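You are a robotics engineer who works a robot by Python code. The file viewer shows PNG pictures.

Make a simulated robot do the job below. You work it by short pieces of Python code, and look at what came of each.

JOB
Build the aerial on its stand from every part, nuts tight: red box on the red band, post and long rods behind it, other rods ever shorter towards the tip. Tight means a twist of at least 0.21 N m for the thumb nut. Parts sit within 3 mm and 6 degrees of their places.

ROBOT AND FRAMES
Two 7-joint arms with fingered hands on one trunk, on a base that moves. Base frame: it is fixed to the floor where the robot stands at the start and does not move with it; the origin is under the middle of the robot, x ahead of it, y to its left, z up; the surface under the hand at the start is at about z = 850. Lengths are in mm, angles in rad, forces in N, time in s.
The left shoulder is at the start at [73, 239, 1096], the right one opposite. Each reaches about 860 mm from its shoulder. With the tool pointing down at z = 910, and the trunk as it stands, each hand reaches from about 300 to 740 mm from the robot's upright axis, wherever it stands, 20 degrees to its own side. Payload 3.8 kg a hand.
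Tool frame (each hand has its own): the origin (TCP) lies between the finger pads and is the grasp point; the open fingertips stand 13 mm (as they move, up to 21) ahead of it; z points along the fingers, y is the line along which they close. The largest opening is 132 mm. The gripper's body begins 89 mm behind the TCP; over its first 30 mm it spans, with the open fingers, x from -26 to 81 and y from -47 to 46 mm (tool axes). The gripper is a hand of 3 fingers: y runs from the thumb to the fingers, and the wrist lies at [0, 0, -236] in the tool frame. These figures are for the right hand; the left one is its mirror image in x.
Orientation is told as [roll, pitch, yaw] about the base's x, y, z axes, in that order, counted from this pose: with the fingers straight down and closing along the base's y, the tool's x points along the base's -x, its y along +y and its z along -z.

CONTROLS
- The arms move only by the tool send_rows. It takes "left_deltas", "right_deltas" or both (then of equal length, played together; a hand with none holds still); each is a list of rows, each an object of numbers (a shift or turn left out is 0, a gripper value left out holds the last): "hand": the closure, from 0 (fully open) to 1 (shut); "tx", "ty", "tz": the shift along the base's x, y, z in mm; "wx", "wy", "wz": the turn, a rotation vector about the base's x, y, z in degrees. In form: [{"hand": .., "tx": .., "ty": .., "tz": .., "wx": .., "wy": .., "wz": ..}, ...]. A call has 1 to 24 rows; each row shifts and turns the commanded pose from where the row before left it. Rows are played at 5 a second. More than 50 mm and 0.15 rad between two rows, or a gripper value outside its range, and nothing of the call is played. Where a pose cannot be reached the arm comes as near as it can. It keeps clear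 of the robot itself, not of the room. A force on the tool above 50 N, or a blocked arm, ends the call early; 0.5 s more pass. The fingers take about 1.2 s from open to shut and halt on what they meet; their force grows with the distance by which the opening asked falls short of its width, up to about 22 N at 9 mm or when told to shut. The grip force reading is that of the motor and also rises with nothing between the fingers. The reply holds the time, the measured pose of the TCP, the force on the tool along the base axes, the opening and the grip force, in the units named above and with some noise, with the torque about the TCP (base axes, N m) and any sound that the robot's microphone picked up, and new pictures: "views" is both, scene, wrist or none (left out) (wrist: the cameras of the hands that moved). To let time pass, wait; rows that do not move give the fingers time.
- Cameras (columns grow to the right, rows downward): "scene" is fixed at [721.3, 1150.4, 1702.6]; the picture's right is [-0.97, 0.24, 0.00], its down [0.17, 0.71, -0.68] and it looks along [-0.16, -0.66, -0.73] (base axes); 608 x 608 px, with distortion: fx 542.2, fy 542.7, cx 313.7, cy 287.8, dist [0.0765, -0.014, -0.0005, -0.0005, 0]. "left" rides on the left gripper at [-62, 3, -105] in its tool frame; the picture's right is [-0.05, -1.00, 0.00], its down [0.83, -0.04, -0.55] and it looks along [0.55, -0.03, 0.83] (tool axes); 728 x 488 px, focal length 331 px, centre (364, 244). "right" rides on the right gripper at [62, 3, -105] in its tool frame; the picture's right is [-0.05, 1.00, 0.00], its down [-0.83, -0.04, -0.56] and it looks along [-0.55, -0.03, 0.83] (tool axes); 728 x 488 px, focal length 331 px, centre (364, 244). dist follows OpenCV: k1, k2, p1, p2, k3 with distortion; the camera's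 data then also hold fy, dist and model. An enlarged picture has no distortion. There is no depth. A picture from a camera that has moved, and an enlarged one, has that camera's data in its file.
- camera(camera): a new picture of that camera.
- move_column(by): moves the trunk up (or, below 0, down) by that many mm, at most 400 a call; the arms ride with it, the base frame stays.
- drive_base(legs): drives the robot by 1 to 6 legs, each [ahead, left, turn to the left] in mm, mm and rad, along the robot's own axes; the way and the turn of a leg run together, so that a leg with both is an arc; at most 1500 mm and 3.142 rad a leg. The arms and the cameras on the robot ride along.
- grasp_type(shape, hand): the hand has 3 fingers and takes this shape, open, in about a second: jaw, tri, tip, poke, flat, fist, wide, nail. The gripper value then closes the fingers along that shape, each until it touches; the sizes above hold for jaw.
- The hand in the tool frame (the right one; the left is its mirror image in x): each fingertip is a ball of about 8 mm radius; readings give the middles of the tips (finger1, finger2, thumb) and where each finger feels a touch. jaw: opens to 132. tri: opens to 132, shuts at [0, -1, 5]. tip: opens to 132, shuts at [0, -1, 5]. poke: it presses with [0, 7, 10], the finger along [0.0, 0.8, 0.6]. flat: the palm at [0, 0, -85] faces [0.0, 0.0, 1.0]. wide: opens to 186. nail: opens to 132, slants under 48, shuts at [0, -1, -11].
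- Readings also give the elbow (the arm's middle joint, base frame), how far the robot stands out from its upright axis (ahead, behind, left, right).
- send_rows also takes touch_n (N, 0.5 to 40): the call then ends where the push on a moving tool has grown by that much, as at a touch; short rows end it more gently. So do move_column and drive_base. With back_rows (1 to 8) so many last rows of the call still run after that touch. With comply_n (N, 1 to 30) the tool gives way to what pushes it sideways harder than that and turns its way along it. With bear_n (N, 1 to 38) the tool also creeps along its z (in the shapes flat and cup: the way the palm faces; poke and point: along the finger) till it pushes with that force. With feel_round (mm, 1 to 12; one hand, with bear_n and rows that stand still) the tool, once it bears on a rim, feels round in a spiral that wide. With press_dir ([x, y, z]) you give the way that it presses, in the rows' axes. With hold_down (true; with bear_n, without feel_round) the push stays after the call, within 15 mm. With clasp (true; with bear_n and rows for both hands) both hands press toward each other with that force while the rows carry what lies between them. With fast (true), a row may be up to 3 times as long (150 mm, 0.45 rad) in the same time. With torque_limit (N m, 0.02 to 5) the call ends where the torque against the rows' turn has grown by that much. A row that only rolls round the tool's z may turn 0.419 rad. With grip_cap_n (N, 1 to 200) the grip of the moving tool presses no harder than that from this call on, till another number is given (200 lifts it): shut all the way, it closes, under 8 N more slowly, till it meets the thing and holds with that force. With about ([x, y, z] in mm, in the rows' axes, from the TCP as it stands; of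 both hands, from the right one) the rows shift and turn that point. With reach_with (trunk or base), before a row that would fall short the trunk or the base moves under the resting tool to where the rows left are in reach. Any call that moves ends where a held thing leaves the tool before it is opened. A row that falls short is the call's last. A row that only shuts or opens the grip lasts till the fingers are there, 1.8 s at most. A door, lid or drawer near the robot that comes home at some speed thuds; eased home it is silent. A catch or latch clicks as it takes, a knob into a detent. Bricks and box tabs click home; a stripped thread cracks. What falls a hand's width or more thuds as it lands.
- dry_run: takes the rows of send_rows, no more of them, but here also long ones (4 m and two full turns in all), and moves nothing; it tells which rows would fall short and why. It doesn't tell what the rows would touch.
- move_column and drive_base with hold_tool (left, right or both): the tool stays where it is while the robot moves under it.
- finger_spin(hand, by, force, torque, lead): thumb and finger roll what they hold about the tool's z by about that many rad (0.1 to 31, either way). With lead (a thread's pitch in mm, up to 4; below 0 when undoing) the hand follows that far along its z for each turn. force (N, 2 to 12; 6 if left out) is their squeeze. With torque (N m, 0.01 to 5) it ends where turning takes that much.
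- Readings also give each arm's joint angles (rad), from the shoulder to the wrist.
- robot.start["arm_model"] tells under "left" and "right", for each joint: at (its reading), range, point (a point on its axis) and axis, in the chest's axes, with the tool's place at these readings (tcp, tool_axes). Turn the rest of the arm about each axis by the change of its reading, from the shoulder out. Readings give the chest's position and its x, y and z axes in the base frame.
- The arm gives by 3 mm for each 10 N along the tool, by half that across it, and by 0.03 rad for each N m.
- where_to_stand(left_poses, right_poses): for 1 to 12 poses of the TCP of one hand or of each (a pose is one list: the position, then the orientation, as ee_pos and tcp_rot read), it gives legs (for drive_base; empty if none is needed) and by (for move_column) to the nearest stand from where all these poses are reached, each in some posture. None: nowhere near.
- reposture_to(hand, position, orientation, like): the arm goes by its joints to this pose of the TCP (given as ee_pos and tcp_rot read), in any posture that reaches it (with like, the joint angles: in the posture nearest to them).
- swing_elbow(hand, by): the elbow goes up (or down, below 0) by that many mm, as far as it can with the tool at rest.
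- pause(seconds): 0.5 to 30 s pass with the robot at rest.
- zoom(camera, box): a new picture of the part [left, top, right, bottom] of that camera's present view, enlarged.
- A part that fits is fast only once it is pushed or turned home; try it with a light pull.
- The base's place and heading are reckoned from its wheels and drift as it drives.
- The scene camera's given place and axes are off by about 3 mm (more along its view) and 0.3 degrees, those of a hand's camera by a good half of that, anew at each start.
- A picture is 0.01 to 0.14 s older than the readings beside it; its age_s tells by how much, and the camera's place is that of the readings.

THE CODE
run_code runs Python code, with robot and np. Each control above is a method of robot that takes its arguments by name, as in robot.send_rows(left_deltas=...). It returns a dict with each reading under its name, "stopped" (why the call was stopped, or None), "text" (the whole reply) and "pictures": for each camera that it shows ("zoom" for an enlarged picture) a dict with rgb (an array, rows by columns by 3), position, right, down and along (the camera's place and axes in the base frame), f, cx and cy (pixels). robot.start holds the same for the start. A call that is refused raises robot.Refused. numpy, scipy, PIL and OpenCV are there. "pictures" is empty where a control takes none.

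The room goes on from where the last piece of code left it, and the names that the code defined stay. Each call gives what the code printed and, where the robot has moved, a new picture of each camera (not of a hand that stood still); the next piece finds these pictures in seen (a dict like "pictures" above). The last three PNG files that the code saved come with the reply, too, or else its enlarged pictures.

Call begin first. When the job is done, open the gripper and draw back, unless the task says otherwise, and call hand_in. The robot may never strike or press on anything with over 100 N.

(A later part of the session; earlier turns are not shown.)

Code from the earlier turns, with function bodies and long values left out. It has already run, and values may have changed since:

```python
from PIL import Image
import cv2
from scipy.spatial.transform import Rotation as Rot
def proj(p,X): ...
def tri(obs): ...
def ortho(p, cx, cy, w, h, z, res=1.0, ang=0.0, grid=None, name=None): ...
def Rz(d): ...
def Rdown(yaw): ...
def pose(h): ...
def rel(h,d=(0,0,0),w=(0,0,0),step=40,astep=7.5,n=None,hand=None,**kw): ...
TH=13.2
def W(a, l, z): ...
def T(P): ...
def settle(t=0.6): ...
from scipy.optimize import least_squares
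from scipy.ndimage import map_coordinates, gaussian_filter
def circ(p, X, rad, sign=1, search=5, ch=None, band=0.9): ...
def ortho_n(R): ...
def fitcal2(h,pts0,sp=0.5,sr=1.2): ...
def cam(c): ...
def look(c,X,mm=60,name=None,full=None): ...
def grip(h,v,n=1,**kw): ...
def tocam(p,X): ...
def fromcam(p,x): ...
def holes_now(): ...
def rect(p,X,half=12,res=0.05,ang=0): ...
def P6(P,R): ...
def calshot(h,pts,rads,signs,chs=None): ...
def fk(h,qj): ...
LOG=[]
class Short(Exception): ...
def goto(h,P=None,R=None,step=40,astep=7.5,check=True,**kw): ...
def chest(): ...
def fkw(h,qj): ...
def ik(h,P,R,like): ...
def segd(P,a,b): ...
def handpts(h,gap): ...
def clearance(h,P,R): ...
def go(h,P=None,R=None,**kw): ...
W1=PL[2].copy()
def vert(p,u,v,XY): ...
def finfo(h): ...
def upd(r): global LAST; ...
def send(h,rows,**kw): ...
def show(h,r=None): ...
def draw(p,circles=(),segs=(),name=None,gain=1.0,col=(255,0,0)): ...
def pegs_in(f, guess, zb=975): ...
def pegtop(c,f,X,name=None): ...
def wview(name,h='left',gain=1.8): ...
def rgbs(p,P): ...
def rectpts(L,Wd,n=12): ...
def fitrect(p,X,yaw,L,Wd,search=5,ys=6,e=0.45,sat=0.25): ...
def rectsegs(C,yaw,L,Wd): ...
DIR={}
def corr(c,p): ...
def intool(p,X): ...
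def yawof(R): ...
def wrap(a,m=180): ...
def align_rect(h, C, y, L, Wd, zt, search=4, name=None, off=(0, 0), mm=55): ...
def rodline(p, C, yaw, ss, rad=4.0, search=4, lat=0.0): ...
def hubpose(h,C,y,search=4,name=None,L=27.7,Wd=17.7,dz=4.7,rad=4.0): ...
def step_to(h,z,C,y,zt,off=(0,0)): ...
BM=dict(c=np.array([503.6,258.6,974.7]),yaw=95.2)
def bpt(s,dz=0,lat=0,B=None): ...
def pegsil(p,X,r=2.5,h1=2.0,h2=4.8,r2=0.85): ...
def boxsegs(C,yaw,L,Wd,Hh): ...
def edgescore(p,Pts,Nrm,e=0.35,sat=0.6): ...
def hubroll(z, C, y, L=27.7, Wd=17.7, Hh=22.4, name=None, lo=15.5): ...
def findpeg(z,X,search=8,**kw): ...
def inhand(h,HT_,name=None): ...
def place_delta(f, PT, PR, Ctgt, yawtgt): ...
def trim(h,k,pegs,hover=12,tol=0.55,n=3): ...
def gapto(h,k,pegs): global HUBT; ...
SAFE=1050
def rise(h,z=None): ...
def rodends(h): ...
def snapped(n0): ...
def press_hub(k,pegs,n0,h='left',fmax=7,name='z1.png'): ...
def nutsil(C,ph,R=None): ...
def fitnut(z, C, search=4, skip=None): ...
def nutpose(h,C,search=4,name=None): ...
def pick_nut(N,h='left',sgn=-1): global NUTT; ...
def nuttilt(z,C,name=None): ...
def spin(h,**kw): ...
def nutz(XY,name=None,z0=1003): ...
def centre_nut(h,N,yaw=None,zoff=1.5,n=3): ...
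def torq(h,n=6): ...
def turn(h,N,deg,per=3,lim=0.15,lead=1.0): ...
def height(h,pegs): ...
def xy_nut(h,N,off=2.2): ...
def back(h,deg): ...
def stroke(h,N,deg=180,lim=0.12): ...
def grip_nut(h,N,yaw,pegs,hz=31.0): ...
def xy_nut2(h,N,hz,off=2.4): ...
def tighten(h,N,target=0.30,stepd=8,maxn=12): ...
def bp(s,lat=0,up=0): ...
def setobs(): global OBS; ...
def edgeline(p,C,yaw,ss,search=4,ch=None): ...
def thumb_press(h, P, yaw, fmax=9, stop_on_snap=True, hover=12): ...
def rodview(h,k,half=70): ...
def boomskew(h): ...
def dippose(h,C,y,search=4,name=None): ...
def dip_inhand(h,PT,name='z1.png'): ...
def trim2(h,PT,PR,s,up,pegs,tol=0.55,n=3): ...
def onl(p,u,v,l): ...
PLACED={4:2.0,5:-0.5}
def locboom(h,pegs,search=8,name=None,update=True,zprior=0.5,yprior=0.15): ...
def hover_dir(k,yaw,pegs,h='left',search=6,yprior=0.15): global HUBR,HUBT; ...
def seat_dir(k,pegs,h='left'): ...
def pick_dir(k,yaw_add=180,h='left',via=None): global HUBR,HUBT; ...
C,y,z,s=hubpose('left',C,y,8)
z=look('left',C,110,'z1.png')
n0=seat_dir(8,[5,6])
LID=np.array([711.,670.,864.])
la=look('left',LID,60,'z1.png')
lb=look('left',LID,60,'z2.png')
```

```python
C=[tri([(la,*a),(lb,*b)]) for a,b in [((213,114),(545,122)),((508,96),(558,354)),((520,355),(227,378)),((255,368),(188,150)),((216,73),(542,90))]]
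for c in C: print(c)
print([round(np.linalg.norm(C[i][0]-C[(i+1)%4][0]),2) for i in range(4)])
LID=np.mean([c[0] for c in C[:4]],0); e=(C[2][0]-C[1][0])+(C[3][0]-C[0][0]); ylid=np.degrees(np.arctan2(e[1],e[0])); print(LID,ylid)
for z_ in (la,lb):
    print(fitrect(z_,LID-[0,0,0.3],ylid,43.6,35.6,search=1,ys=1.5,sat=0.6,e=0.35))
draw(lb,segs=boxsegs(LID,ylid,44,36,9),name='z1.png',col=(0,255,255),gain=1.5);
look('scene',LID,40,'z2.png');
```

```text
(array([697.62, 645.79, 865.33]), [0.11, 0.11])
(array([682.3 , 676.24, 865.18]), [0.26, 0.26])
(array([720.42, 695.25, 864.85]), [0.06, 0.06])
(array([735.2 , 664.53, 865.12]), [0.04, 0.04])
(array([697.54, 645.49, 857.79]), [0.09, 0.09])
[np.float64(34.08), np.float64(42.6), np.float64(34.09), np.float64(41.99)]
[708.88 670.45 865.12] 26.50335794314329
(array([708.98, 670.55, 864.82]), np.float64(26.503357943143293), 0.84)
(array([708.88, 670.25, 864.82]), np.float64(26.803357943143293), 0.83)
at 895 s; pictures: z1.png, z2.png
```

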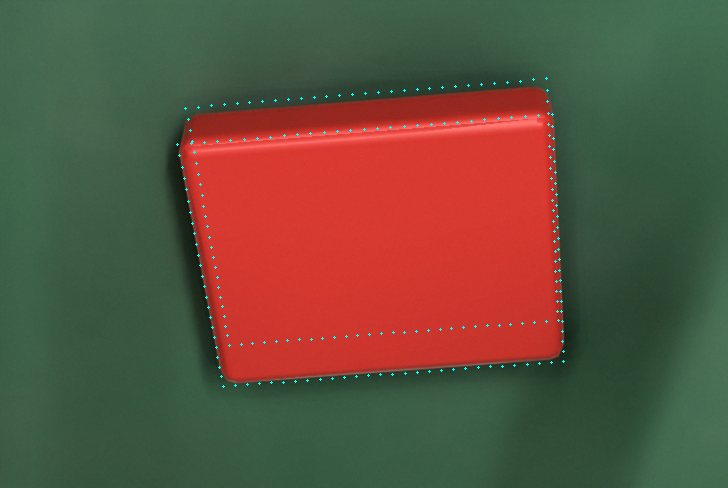

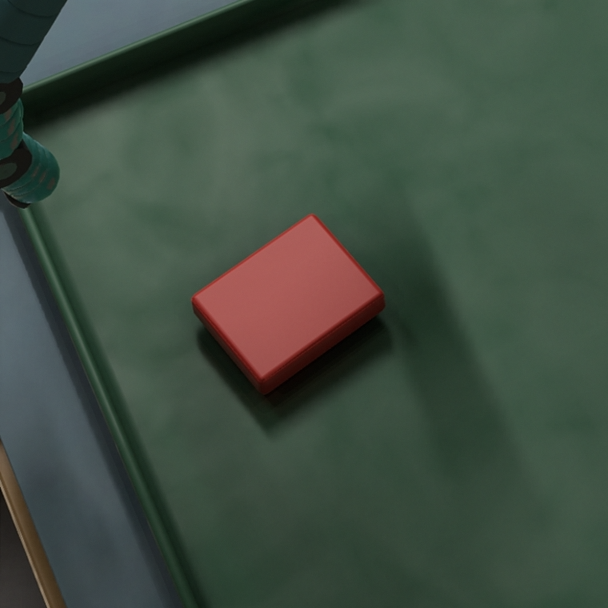

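```python
LT=865.1
def lidpose(h,C,y,search=3,name=None):
    z=look(h,C,75); C2,y2,s=fitrect(z,C-[0,0,0.4],y,43.6,35.6,search=search,ys=3,sat=0.9,e=0.35); C2=C2+[0,0,0.4]
    if name: draw(z,segs=boxsegs(C2,y2,43.8,35.8,7.6),name=name,gain=1.5,col=(0,255,255))
    print('lid',C2,round(y2,1),s,'in tool',intool(z,C2),'dyaw',round(wrap(y2-yawof(z['tool'][1])),2)); return C2,y2,z,s
h='left'; go(h,np.r_[LID[:2]-[20,0],925],Rdown(ylid+180),step=20)
upd(robot.grasp_type(shape='nail',hand=h)); grip(h,0.675,2); go(h,np.r_[LID[:2],895],step=15); settle(); show(h); finfo(h)
C,y,z,s=lidpose(h,np.r_[LID[:2],LT],ylid); d,w=step_to(h,z,C,y,872); rel(h,d,w,step=8); settle()
C,y,z,s=lidpose(h,C,y,2); d,w=step_to(h,z,C,y,862); rel(h,d*[1,1,0],w); r=rel(h,d*[0,0,1],step=2,touch_n=3); settle(); show(h)
C,y,z,s=lidpose(h,C,y,2,'z1.png')
if not r['stopped']:
    r=rel(h,(0,0,-14),step=1,touch_n=2.5); show(h); finfo(h)
C,y,z,s=lidpose(h,C,y,2,'z2.png')
```

```text
left pos [709.1 669.8 894.7] rpy [   0.2    0.3 -153.4] F [-0.34 -0.12 -0.17] T [-0.01, -0.01, 0.02] gap 40.7 gf 0.0
  tips [[-11.9, 28.7, -11.3], [11.1, 28.2, -10.9], [-0.3, -30.3, -11.8]] touch None
lid [708.68 669.35 865.1 ] 26.8 0.67 in tool [-1.26  0.16 29.34] dyaw 0.24
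lid [708.58 669.85 865.1 ] 26.8 0.64 in tool [-0.65 -0.08  7.42] dyaw 0.31
left pos [707.5 669.9 861.5] rpy [  -0.1   -0.2 -153.4] F [-0.16  0.35  0.21] T [-0.01, 0.01, 0.01] gap 40.7 gf 0.0
lid [710.38 669.95 865.1 ] 26.8 0.66 in tool [ 2.42  0.59 -3.48] dyaw 0.32
STOPPED: stopped in row 13 (left hand): the force on the tool changed by as much as was asked; the commanded pose now l
left pos [709.  669.5 851.8] rpy [  -0.1   -0.2 -153.4] F [ 0.6 -0.2  0.5] T [-0.01, -0.04, 0.02] gap 40.6 gf 0.1
  tips [[-11.9, 28.7, -11.3], [11.1, 28.2, -10.9], [-0.3, -30.3, -11.8]] touch None
lid [711.38 669.75 865.1 ] 27.1 0.65 in tool [  1.9    0.53 -13.42] dyaw 0.58
at 910 s; pictures: scene, left, z1.png, z2.png
```

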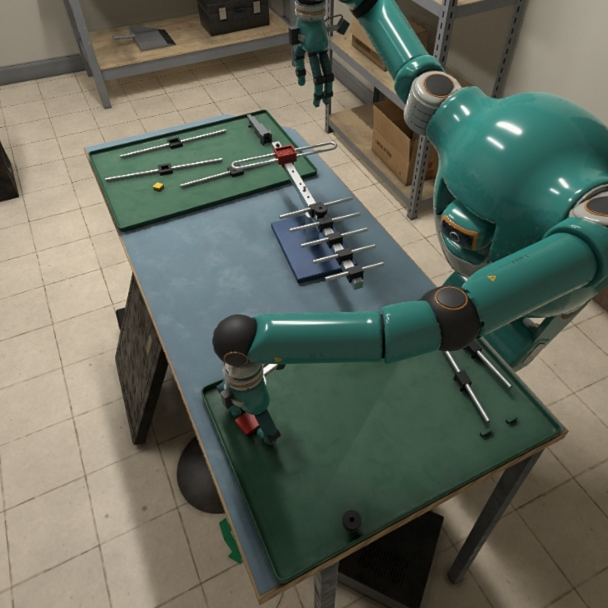

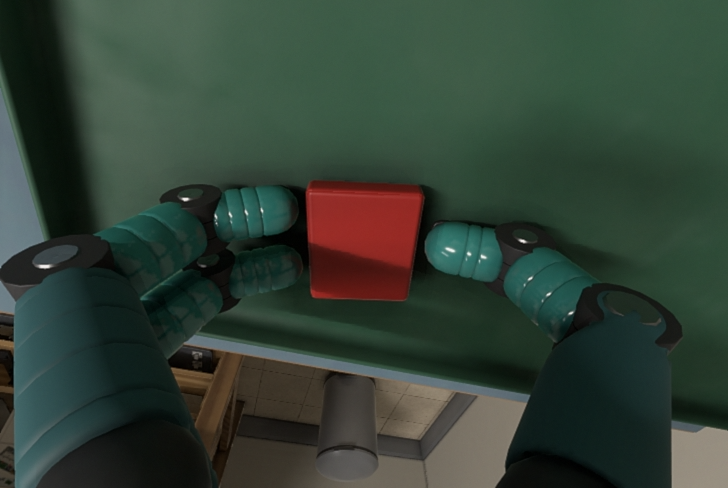

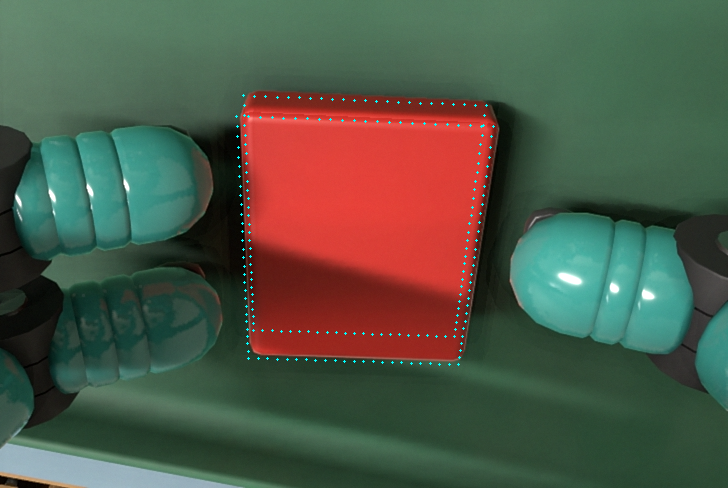

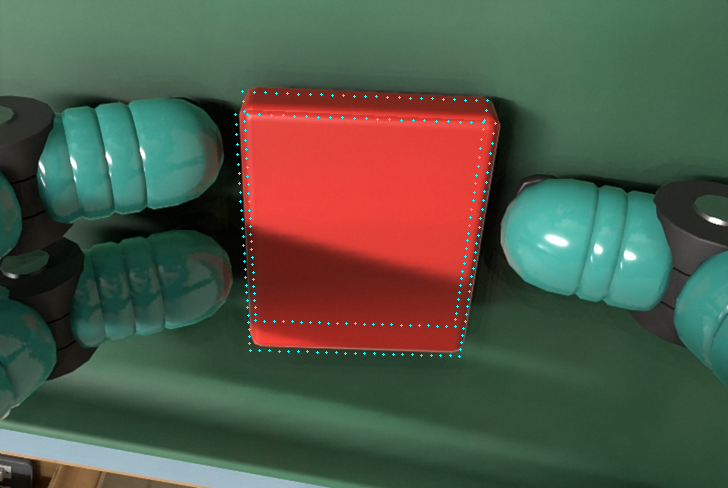

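```python
def fitsil(z,X,yaw,L,Wd,Hh,search=3,ys=2,bev=0.5,sat=0.9,e=0.35):
    # silhouette of an upright box seen along its x axis
    if (z['position']-X)@(Rz(yaw)@[1,0,0])<0: yaw+=180
    t=np.linspace(-0.42,0.42,12)
    P=np.array([(L/2,a*Wd,-Hh+bev) for a in t]+[(-L/2,a*Wd,-bev) for a in t]+[(a*L,s*Wd/2,-bev) for s in (-1,1) for a in t])
    N=np.array([(1,0,0)]*12+[(-1,0,0)]*12+[(0,s,0) for s in (-1,1) for a in t],float)
    c=np.array(X,float); y0=yaw
    for rng,st,yr,yst in ((search,0.4,ys,1.0),(0.5,0.1,1.0,0.2)):
        g=np.arange(-rng,rng+1e-6,st); G=c+np.stack(list(np.meshgrid(g,g))+[np.zeros((len(g),len(g)))],-1).reshape(-1,3); best=(-1,)
        for y in np.arange(y0-yr,y0+yr+1e-6,yst):
            R=Rz(y); s=edgescore(z,G[:,None,:]+(P@R.T)[None],(N@R.T)[None],e=e if rng>0.5 else 0.2,sat=sat).mean(1); k=s.argmax()
            if s[k]>best[0]: best=(s[k],G[k],y)
        s,c,y0=best
    return c,y0,round(float(s),2)
def lidpose(h,C,y,search=3,name=None):
    z=look(h,C,75); C2,y2,s=fitsil(z,C,y,43.6,35.7,8.0,search)
    if name: draw(z,segs=boxsegs(C2-[0,0,0.5],y2,43.6,35.7,7.0),name=name,gain=1.5,col=(0,255,255))
    print('lid',C2,round(y2,1),s,'in tool',intool(z,C2),'dyaw',round(wrap(y2-yawof(z['tool'][1])),2)); return C2,y2,z,s
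C,y,z,s=lidpose(h,C,y,3)
send(h,[{},{}],bear_n=1.5); send(h,[dict(hand=1.0),{},{}],grip_cap_n=12,bear_n=1.5); settle(); show(h); finfo(h)
C,y,z,s=lidpose(h,C,y,2,'z1.png'); LIDT=intool(z,C)
rel(h,(-10,0,40),step=8); settle(); show(h); finfo(h)
p,R=cam(h)['tool']; C,y,z,s=lidpose(h,p+R@LIDT,y,2,'z2.png'); look('scene',C,60,'z3.png');
```

```text
lid [710.58 669.45 865.1 ] 206.9 0.53 in tool [  1.05   0.44 -13.42] dyaw 0.38
left pos [708.1 669.3 851.4] rpy [  -0.1   -0.2 -153.4] F [ 0.32 -0.98  0.83] T [-0.05, 0.0, 0.06] gap 32.5 gf 12.2
  tips [[-11.9, 23.4, -10.8], [12.1, 24.5, -10.2], [-0.6, -24.5, -13.6]] touch [[-11.4, 17.6, -11.1], [11.8, 17.6, -11.0], [0.1, -18.2, -13.1]]
lid [709.98 669.45 865.1 ] 206.7 0.44 in tool [  1.39   0.25 -13.81] dyaw 0.18
left pos [697.9 670.3 890.9] rpy [  -0.1   -0.2 -153.4] F [ 0.1  -0.02  0.05] T [-0.03, -0.01, 0.02] gap 32.3 gf 12.3
  tips [[-11.9, 23.4, -10.8], [12.1, 24.5, -10.2], [-0.6, -24.5, -13.6]] touch [[-11.5, 18.0, -11.4], [11.7, 17.6, -12.1], [0.1, -18.1, -11.9]]
lid [698.59 670.73 906.2 ] 206.9 0.47 in tool [  1.44  -0.06 -13.81] dyaw 0.28
at 915 s; pictures: scene, left, z1.png, z2.png, z3.png
```

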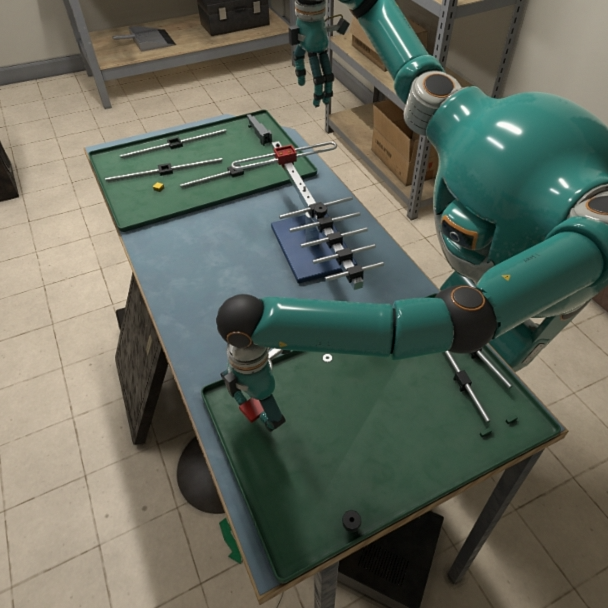

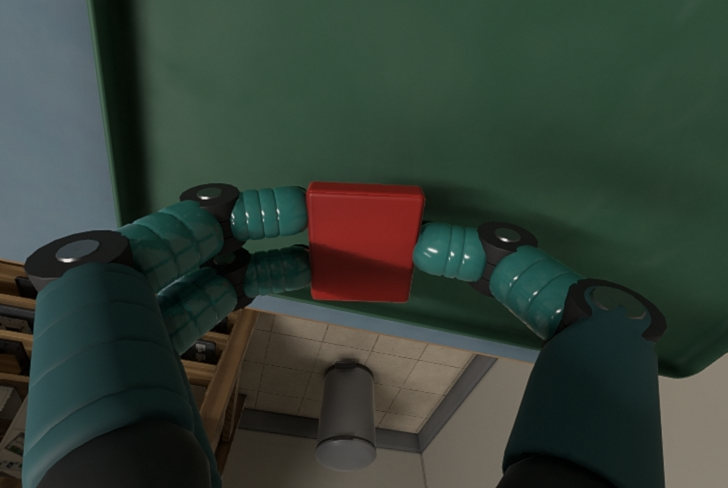

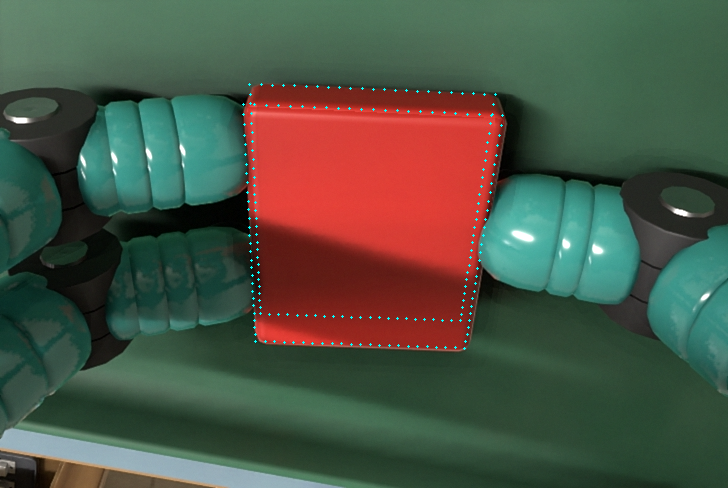

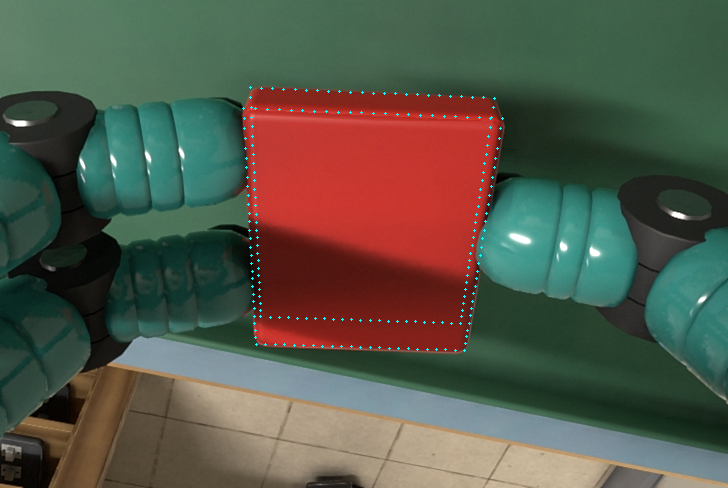

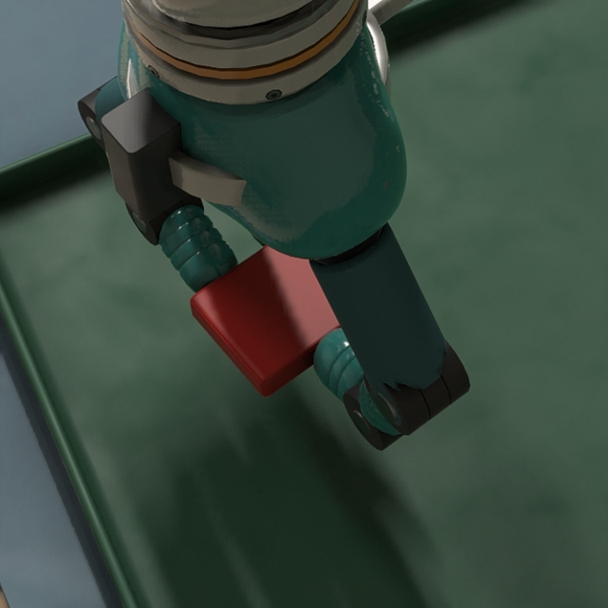

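```python
go(h,W(700,560,1000),step=20); go(h,W(610,560,1075),Rdown(TH+190),step=20)
r=upd(robot.drive_base(legs=[[-80,0,0],[0,-250,0]])); print(r['stopped'],T(np.r_[r['robot x, y, heading'][:2],0]),r['robot x, y, heading']); settle()
go(h,bp(-178,0,95),Rdown(BM['yaw']+90),step=25); settle()
B,f=locboom(h,[0,1,2,3],search=8,yprior=1.0); setobs()
p,R=cam(h)['tool']; C,y,z,s=lidpose(h,p+R@LIDT,yawof(R),2,'z1.png'); LIDT=intool(z,C); LIDR=R.T@Rz(y)
z=look(h,bp(-178,0,22.5),80); draw(z,segs=rectsegs(bp(-178,0,22.5),BM['yaw']+90-0.3,43.8,35.8),name='z2.png',col=(0,255,255),gain=1.3);
```

```text
None [87.95 88.15  0.  ] [65.5, 105.9, 0.236]
boom [0, 1, 2, 3] [501.58 258.69 973.98  97.33] max res/sigma 0.2
lid [ 526.94   79.37 1082.87] -172.1 0.59 in tool [  1.5   -0.54 -13.81] dyaw 0.4
at 927 s; pictures: scene, right, left, z1.png, z2.png
```

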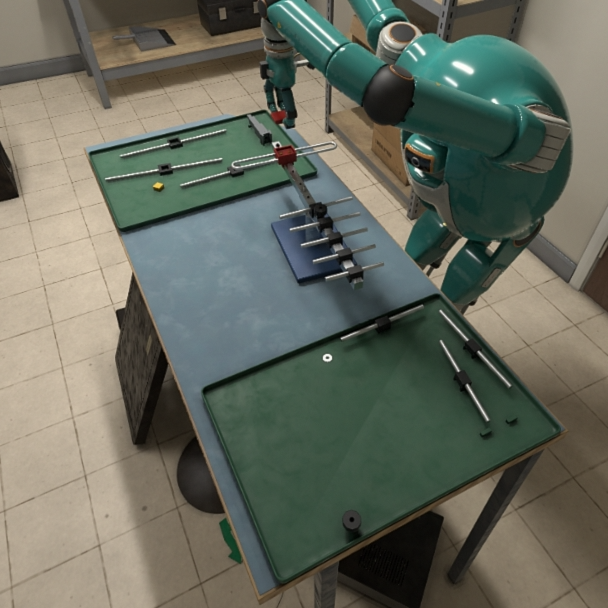

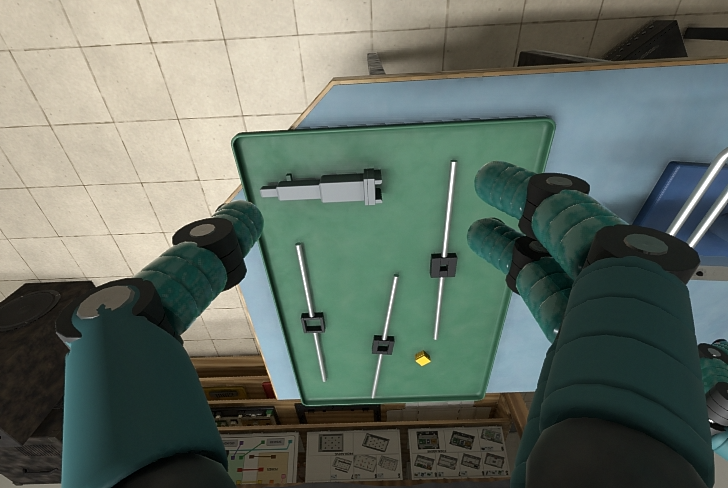

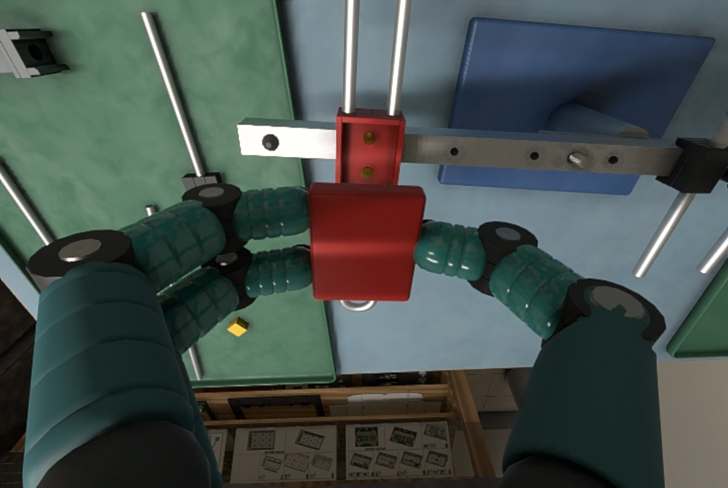

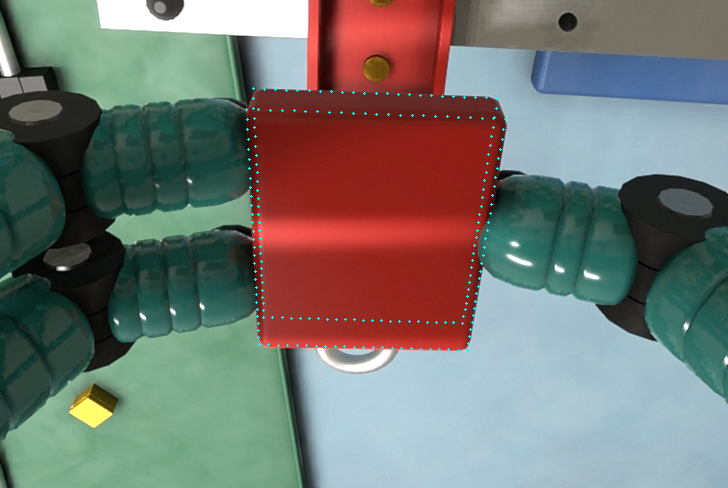

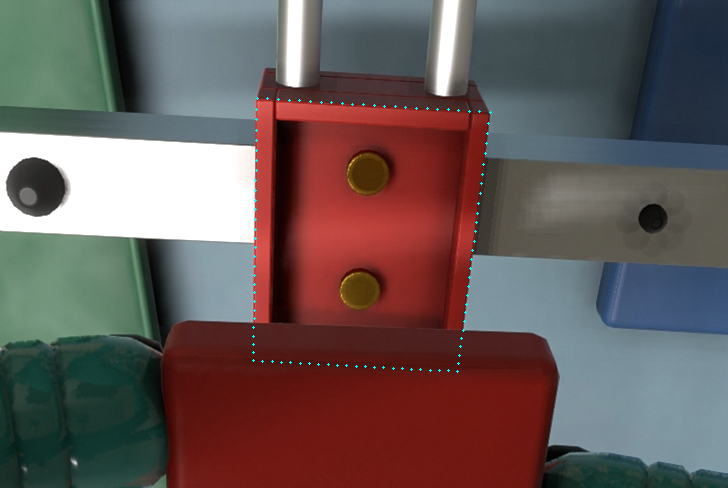

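```python
LIDR=LIDR@Rz(0.3)
B,f=locboom(h,[0,1,2,3],search=3); d,w=place_delta(f,LIDT,LIDR,bp(-178,0,38),BM['yaw']+90); print(d,w)
rel(h,d*[1,1,0]+[0,0,-10],w,step=10); r=rel(h,[0,0,d[2]+10],step=5,touch_n=3); settle()
d=trim2(h,LIDT,LIDR,-178,38,[0,1,2,3],tol=0.45,n=4); n0=len(LOG); z0=pose(h)[0][2]
look(h,bp(-178,0,30),75,'z1.png')
r=rel(h,(0,0,-12),step=0.7,touch_n=4); show(h); finfo(h); print('went',pose(h)[0][2]-z0,'expected',d[2]-7.5,snapped(n0))
look(h,bp(-178,0,30),75,'z2.png'); look('scene',bp(-178,0,20),80,'z3.png');
```

```text
boom [0, 1, 2, 3] [501.6  258.67 974.04  97.32] max res/sigma 0.4
[ -2.67   2.77 -70.83] [-0.   -0.   -0.85]
boom [1, 2, 3] [501.47 258.61 973.87  97.24] max res/sigma 0.6
trim [0.12 0.33 0.27] [ 0.06  0.06 -0.  ]
STOPPED: stopped in row 10 (left hand): the force on the tool changed by as much as was asked; the commanded pose now l
left pos [523.   82.1 994.1] rpy [  -0.2    0.1 -173.3] F [-0.3 -0.5  2.3] T [-0.02, -0.02, 0.01] gap 32.1 gf 11.7
  tips [[-11.8, 24.4, -11.1], [11.6, 23.9, -11.4], [-0.6, -24.6, -12.8]] touch [[-11.4, 18.0, -10.5], [11.2, 18.3, -11.7], [0.6, -18.5, -13.3]]
went -3.2999999999999545 expected -7.227525992528058 False
at 934 s; pictures: scene, left, z1.png, z2.png, z3.png
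```

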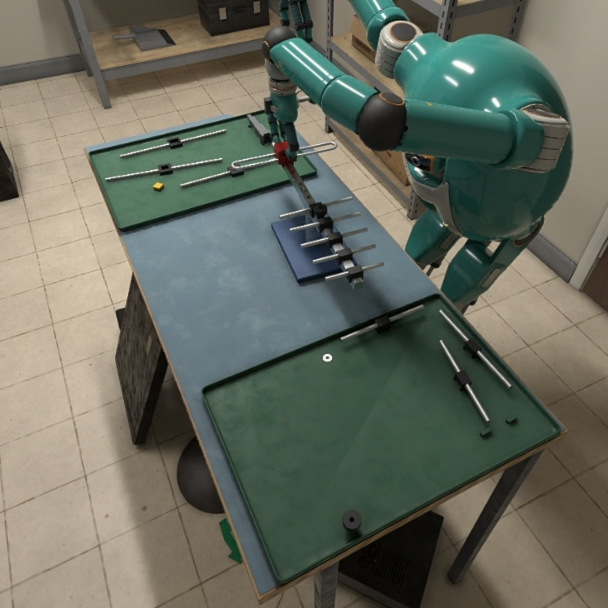

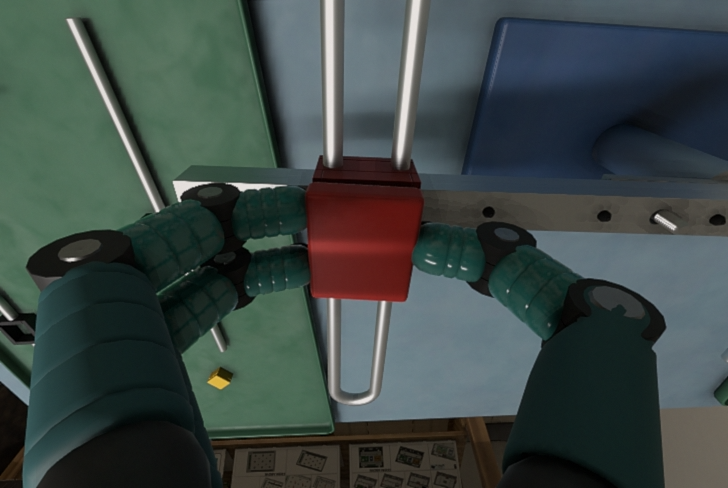

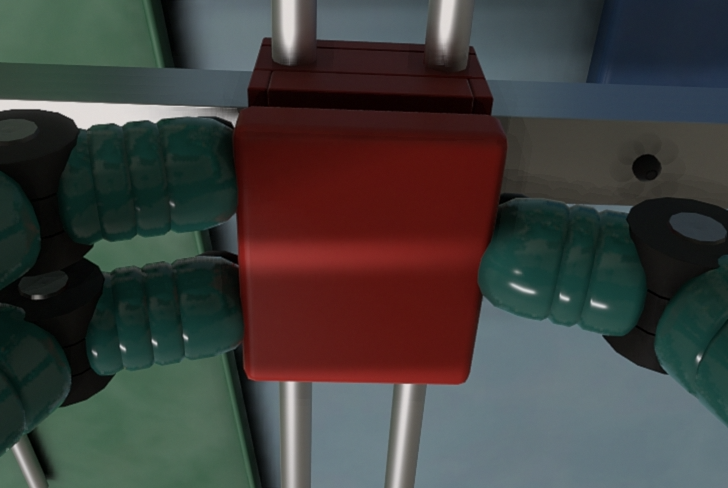

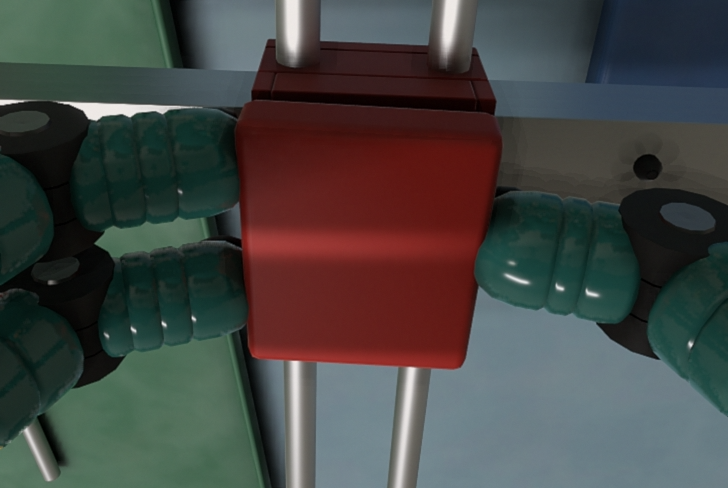

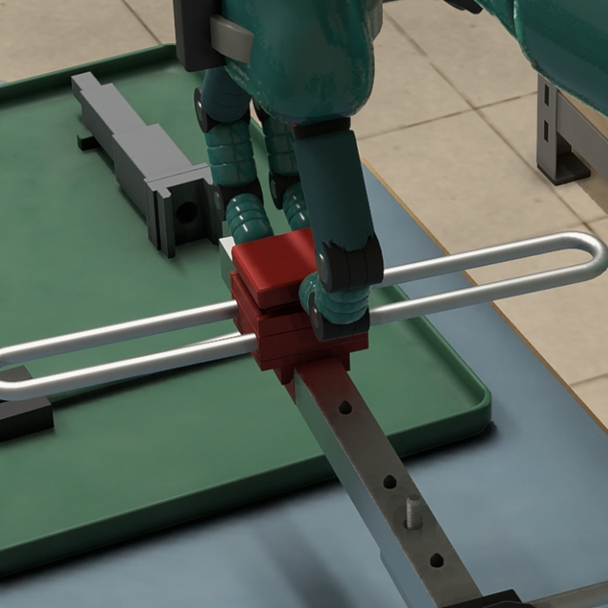

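```python
def edgefit(z,Pts,Nrm,C,R,free=(0,1,2,3,4,5),prior=(2,2,0.7,4,4,3),rng=1.2,it=3,name=None,segs=None):
    # Pts,Nrm in the body frame; finds image edges along the normals and fits the pose
    C=np.array(C,float); C0=C.copy(); R0=R.copy(); q=np.zeros(6); prior=np.array(prior,float)
    def pose_(q): return C0+R0@q[:3], R0@Rot.from_rotvec(np.radians(q[3:])).as_matrix()
    for k in range(it):
        C,R=pose_(q); X=C+Pts@R.T; N=Nrm@R.T; t=np.arange(-rng,rng+1e-6,0.04)
        I=rgbs(z,X[:,None,:]+t[None,:,None]*N[:,None,:]); D=np.linalg.norm(np.gradient(gaussian_filter(I,(0,2,0)),axis=1),axis=2)*np.exp(-0.5*(t/rng)**2)
        j=D.argmax(1); wgt=np.minimum(1,D.max(1)/np.median(D.max(1))); E=proj(z,X+t[j][:,None]*N)
        Tg=np.cross(Nrm,np.array([0,0,1.])) if segs is None else segs; a=proj(z,X+0.5*Tg@R.T)-proj(z,X-0.5*Tg@R.T); n2=np.stack([a[:,1],-a[:,0]],-1); n2/=np.linalg.norm(n2,axis=1)[:,None]
        ppm=z['f']/((C-z['position'])@z['along'])
        def res(qq):
            Cc,Rr=pose_(qq); return np.r_[wgt*((proj(z,Cc+Pts@Rr.T)-E)*n2).sum(1)/ppm/0.12,qq/prior]
        s=least_squares(res,q,loss='cauchy',f_scale=1.5); q=s.x
    C,R=pose_(q); err=float(np.median(np.abs(s.fun[:-6]))*0.12)
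    if name:
        im=np.clip(z['rgb']*1.6,0,255).astype(np.uint8).copy()
        for u,v in proj(z,C+Pts@R.T): cv2.circle(im,(int(round(u)),int(round(v))),1,(0,255,255),-1)
        Image.fromarray(im).save(name)
    return C,R,q,round(err,3)
t=np.linspace(-0.42,0.42,14)
LP=np.array([(21.8,a*36,-7.6) for a in t]+[(-21.7,a*36,-0.4) for a in t]+[(a*44,s*17.85,-0.6) for s in (-1,1) for a in t]+[(22,s*17.9,-d_) for s in (-1,1) for d_ in ()])
LN=np.array([(1,0,0)]*14+[(-1,0,0)]*14+[(0,s,0) for s in (-1,1) for a in t],float)
B,f=locboom(h,[1,2,3],search=3); p,R=f['tool']; z=look(h,p+R@LIDT,65)
C,Rl,q,e=edgefit(z,LP,LN,p+R@LIDT,Rz(BM['yaw']+90),name='z1.png'); print(q,e,'vs box (along,lat,up)',Rz(BM['yaw']).T@(C-bp(-178,0,30.5)))
BP=np.array([(22,a*36,-22.2) for a in t]+[(22,s*17.9,-d_) for s in (-1,1) for d_ in np.linspace(1,20,10)]); BN=np.array([(1,0,0)]*14+[(0,s,0) for s in (-1,1) for i in range(10)],float)
BT=np.array([(0,1,0)]*14+[(0,0,1)]*20,float)
Cb,Rb,qb,e=edgefit(z,BP,BN,bp(-178,0,22.5),Rz(BM['yaw']+90-0.3),prior=(1,1,0.2,0.2,0.2,0.5),name='z2.png',segs=BT); print(qb,e)
```

```text
boom [1, 2, 3] [501.74 259.35 973.29  97.22] max res/sigma 2.5
[ 0.48  0.82  1.25 -1.68 -2.45 -0.63] 0.016 vs box (along,lat,up) [-1.04  0.27  4.72]
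[-0.78 -0.96  0.49  0.03  0.03  4.07] 0.037
at 934 s; pictures: z1.png, z2.png
```

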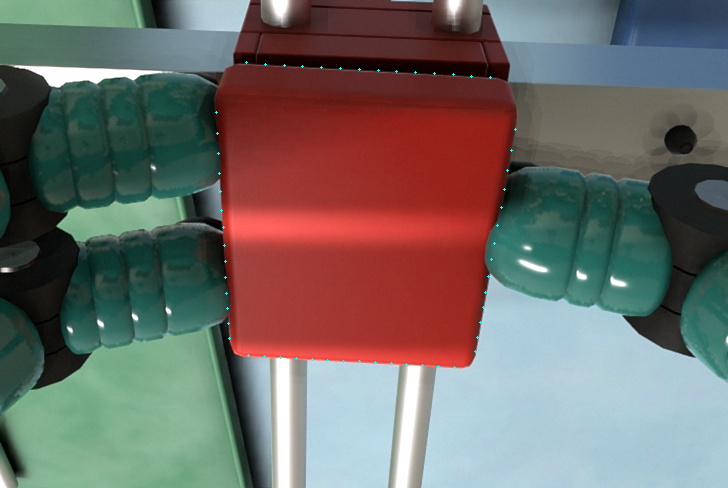

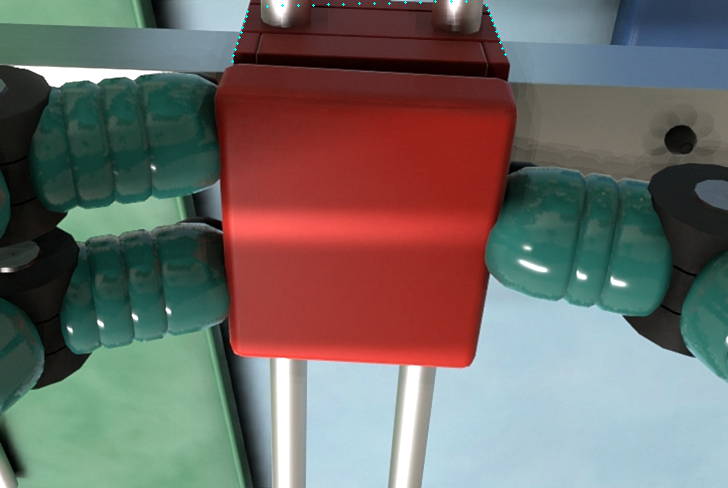

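```python
ub=Rz(BM['yaw'])@np.array([1.,0,0]); nb=Rz(BM['yaw'])@np.array([0,1.,0])
def lidnow(name='z1.png'):
    B,f=locboom(h,[1,2,3],search=3); p,R=f['tool']; z=look(h,p+R@LIDT+[0,0,-5],75)
    C,Rl,q,e=edgefit(z,LP,LN,p+R@LIDT,Rz(BM['yaw']+90),name=name); v=Rz(BM['yaw']).T@(C-bp(-178,0,30.5)); print(q,e,'vs box (along,lat,up)',v); return v
rel(h,(0,0,1.5)); rel(h,ub*0.95-nb*0.2); settle(); v=lidnow()
if abs(v[0])>0.45 or abs(v[1])>0.6:
    rel(h,-ub*v[0]*0.8-nb*v[1]*0.6); settle(); v=lidnow()
z0=pose(h)[0][2]; n0=len(LOG)
r=rel(h,(0,0,-10),step=0.7,touch_n=4); show(h); finfo(h); print('went',pose(h)[0][2]-z0,snapped(n0)); v=lidnow('z2.png'); look('scene',bp(-178,0,20),80,'z3.png');
```

```text
boom [1, 2, 3] [501.88 258.78 973.87  97.21] max res/sigma 0.5
[ 0.62  0.45  0.9  -0.82  0.14 -0.49] 0.018 vs box (along,lat,up) [ 0.53 -0.07  4.71]
boom [1, 2, 3] [501.98 259.06 973.15  97.29] max res/sigma 0.4
[ 0.63  0.46  0.9  -0.85  0.16 -0.54] 0.022 vs box (along,lat,up) [0.2  0.32 5.44]
STOPPED: stopped in row 11 (left hand): the force on the tool changed by as much as was asked; the commanded pose now l
left pos [523.7  82.  989.7] rpy [  -0.3    0.2 -173.4] F [ 0.3 -0.5  2. ] T [0.05, -0.01, 0.02] gap 31.5 gf 11.9
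  tips [[-12.0, 23.1, -11.5], [12.4, 23.2, -12.4], [-0.6, -24.9, -11.9]] touch [[-12.2, 17.4, -11.4], [11.8, 16.8, -11.8], [0.2, -19.2, -11.6]]
went -4.099999999999909 False
boom [1, 2] [501.99 258.46 974.16  97.11] max res/sigma 1.3
[ 0.38 -0.42  0.8   1.12 -0.04 -0.22] 0.024 vs box (along,lat,up) [ 0.57 -0.44  0.44]
at 939 s; pictures: scene, left, z1.png, z2.png, z3.png
```

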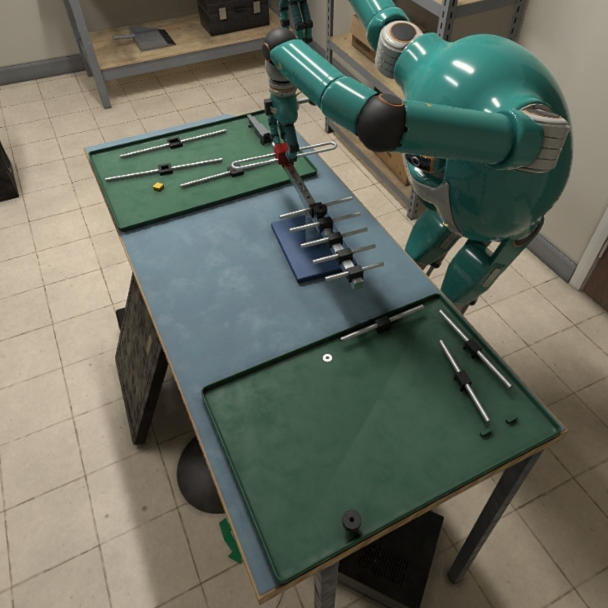

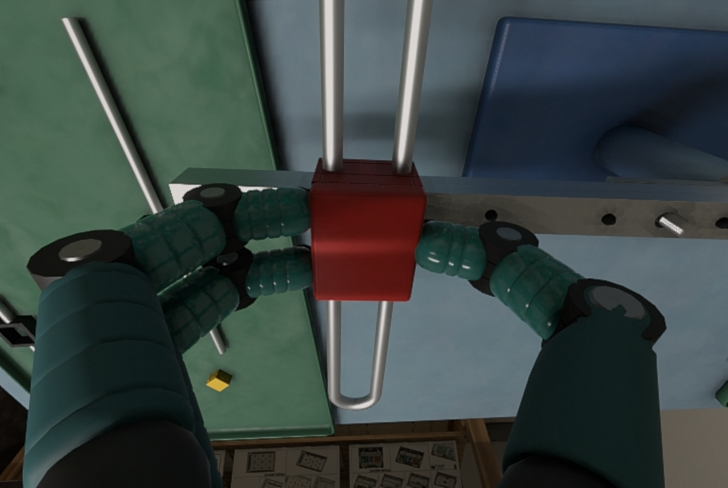

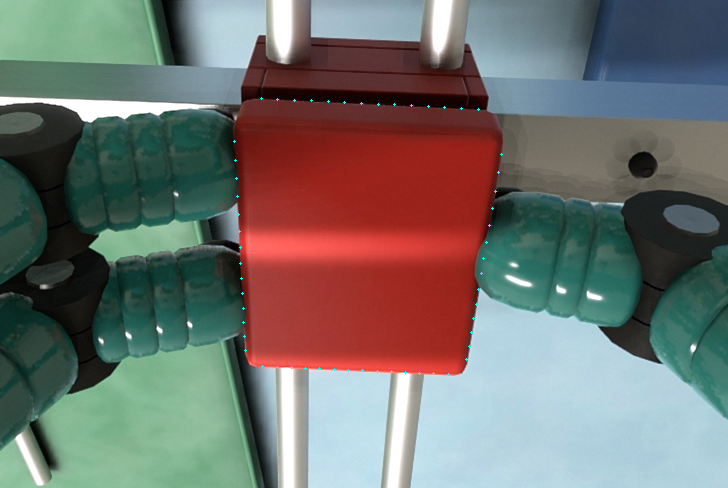

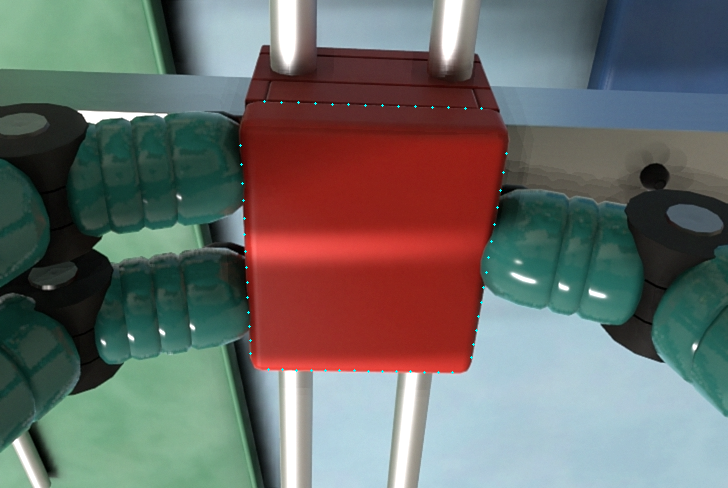

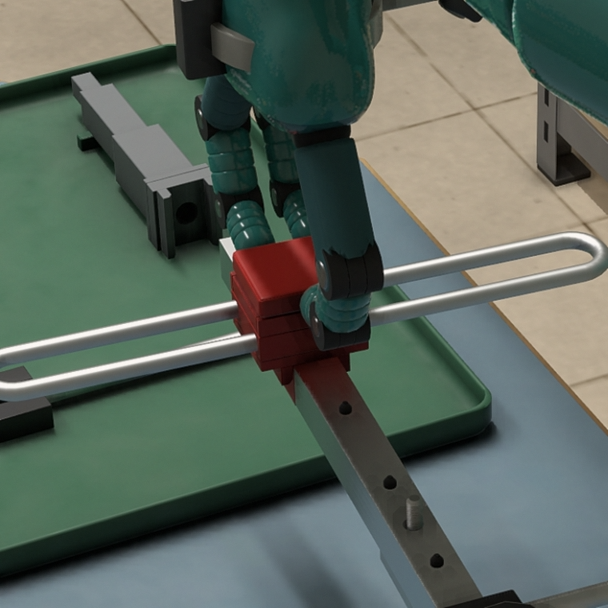

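```python
def press_top(h,P,n0,fmax=9,hover=18):
    grip(h,1.0); settle(); p,R=cam(h)['tool']; rel(h,np.r_[(P-p)[:2],0],step=8); rel(h,[0,0,P[2]+hover-p[2]],step=4,touch_n=3)
    r=rel(h,(0,0,-10),step=1,touch_n=3); show(h)
    for i in range(10):
        if snapped(n0): break
        r=send(h,[dict(tz=-0.5),dict(tz=-0.5),{},{},{}]); show(h)
        if r[h+'_mean force'][2]>fmax: break
    rel(h,(0,0,25),step=4); settle(); print('snapped',snapped(n0)); return snapped(n0)
grip(h,0.675,2); settle(); rel(h,(0,0,55),step=6); upd(robot.grasp_type(shape='jaw',hand=h)); send(h,[dict(hand=0.8)],grip_cap_n=200); settle()
B,f=locboom(h,[0,1,2,3],search=3)
press_top(h,bp(-178,0,30.5),n0); grip(h,0.5); settle()
B,f=locboom(h,[0,1,2,3],search=3); z=look(h,bp(-178,0,25),75)
C,Rl,q,e=edgefit(z,LP,LN,bp(-178,0,30.5),Rz(BM['yaw']+90),name='z1.png'); print(q,e); look('scene',bp(-178,0,20),80,'z3.png');
```

```text
> heard : snap
boom [0, 1, 2, 3] [502.07 258.98 974.28  97.29] max res/sigma 0.5
STOPPED: stopped in row 7 (left hand): the force on the tool changed by as much as was asked; the commanded pose now li
left pos [ 524.6   84.5 1018.7] rpy [  -0.2    0.2 -173.4] F [ 0.7 -0.4  0. ] T [0.01, 0.02, -0.01] gap 0.2 gf 22.2
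snapped True
boom [1, 2, 3] [500.97 258.51 973.66  97.39] max res/sigma 0.3
[-1.22 -0.05 -0.21 -0.05 -5.78 -0.4 ] 0.04
at 958 s; pictures: scene, left, z1.png, z3.png
```

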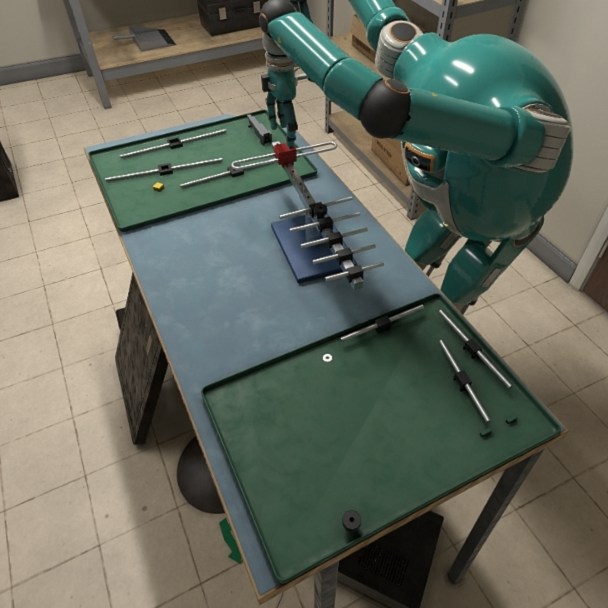

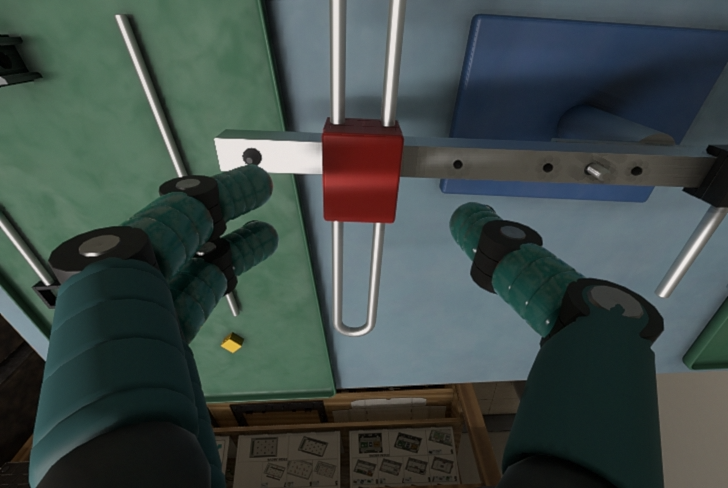

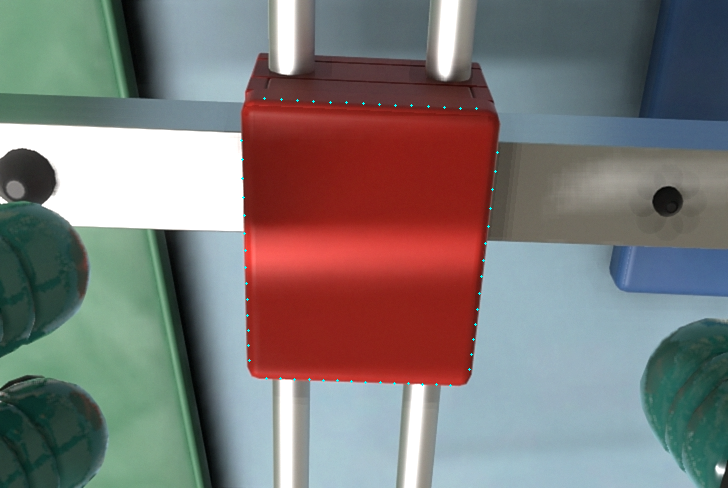

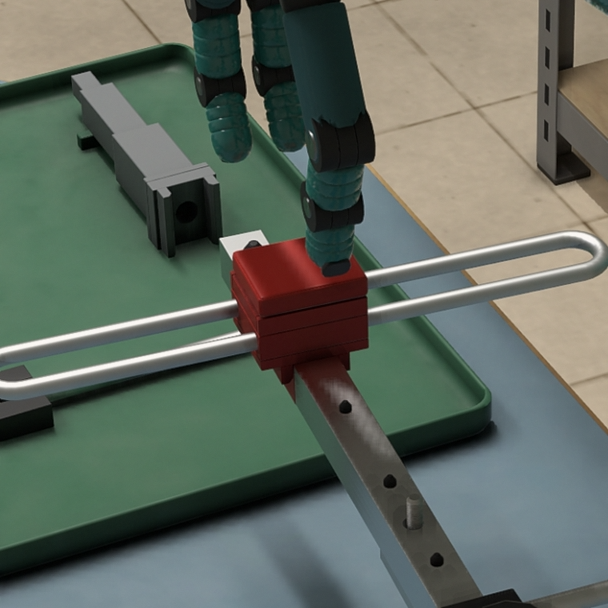

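```python
EXTRA=[(bp(-178+s_,-135,10),bp(-178+s_,135,10),8) for s_ in (-12,12)]+[(bp(-178,-10,15),bp(-178,10,15),24)]; setobs()
rise(h,1065); go(h,np.r_[W1[:2],1065],Rdown(TH+250),step=30)
upd(robot.grasp_type(shape='nail',hand=h)); grip(h,0.78,2)
go(h,np.r_[W1[:2],1000],Rdown(TH+270),step=20); go(h,np.r_[W1[:2],895],step=20); settle(); show(h)
z=look(h,W1,60); c=circ(z,W1,9,-1,search=8); W1=c[0]; print(c,intool(z,W1))
```

```text
Traceback (most recent call last):
  File "code111", line 4, in <module>
    go(h,np.r_[W1[:2],1000],Rdown(TH+270),step=20); go(h,np.r_[W1[:2],895],step=20); settle(); show(h)
                                                    ~~^^^^^^^^^^^^^^^^^^^^^^^^^^^^^
  File "code35", line 21, in go
    if c<8: raise Short('too near the aerial: %.1f'%c)
            ^^^^^^^^^^^^^^^^^^^^^^^^^^^^^^^^^^^^^^^^^^
Short: too near the aerial: -2.5
at 967 s; pictures: scene, left
```

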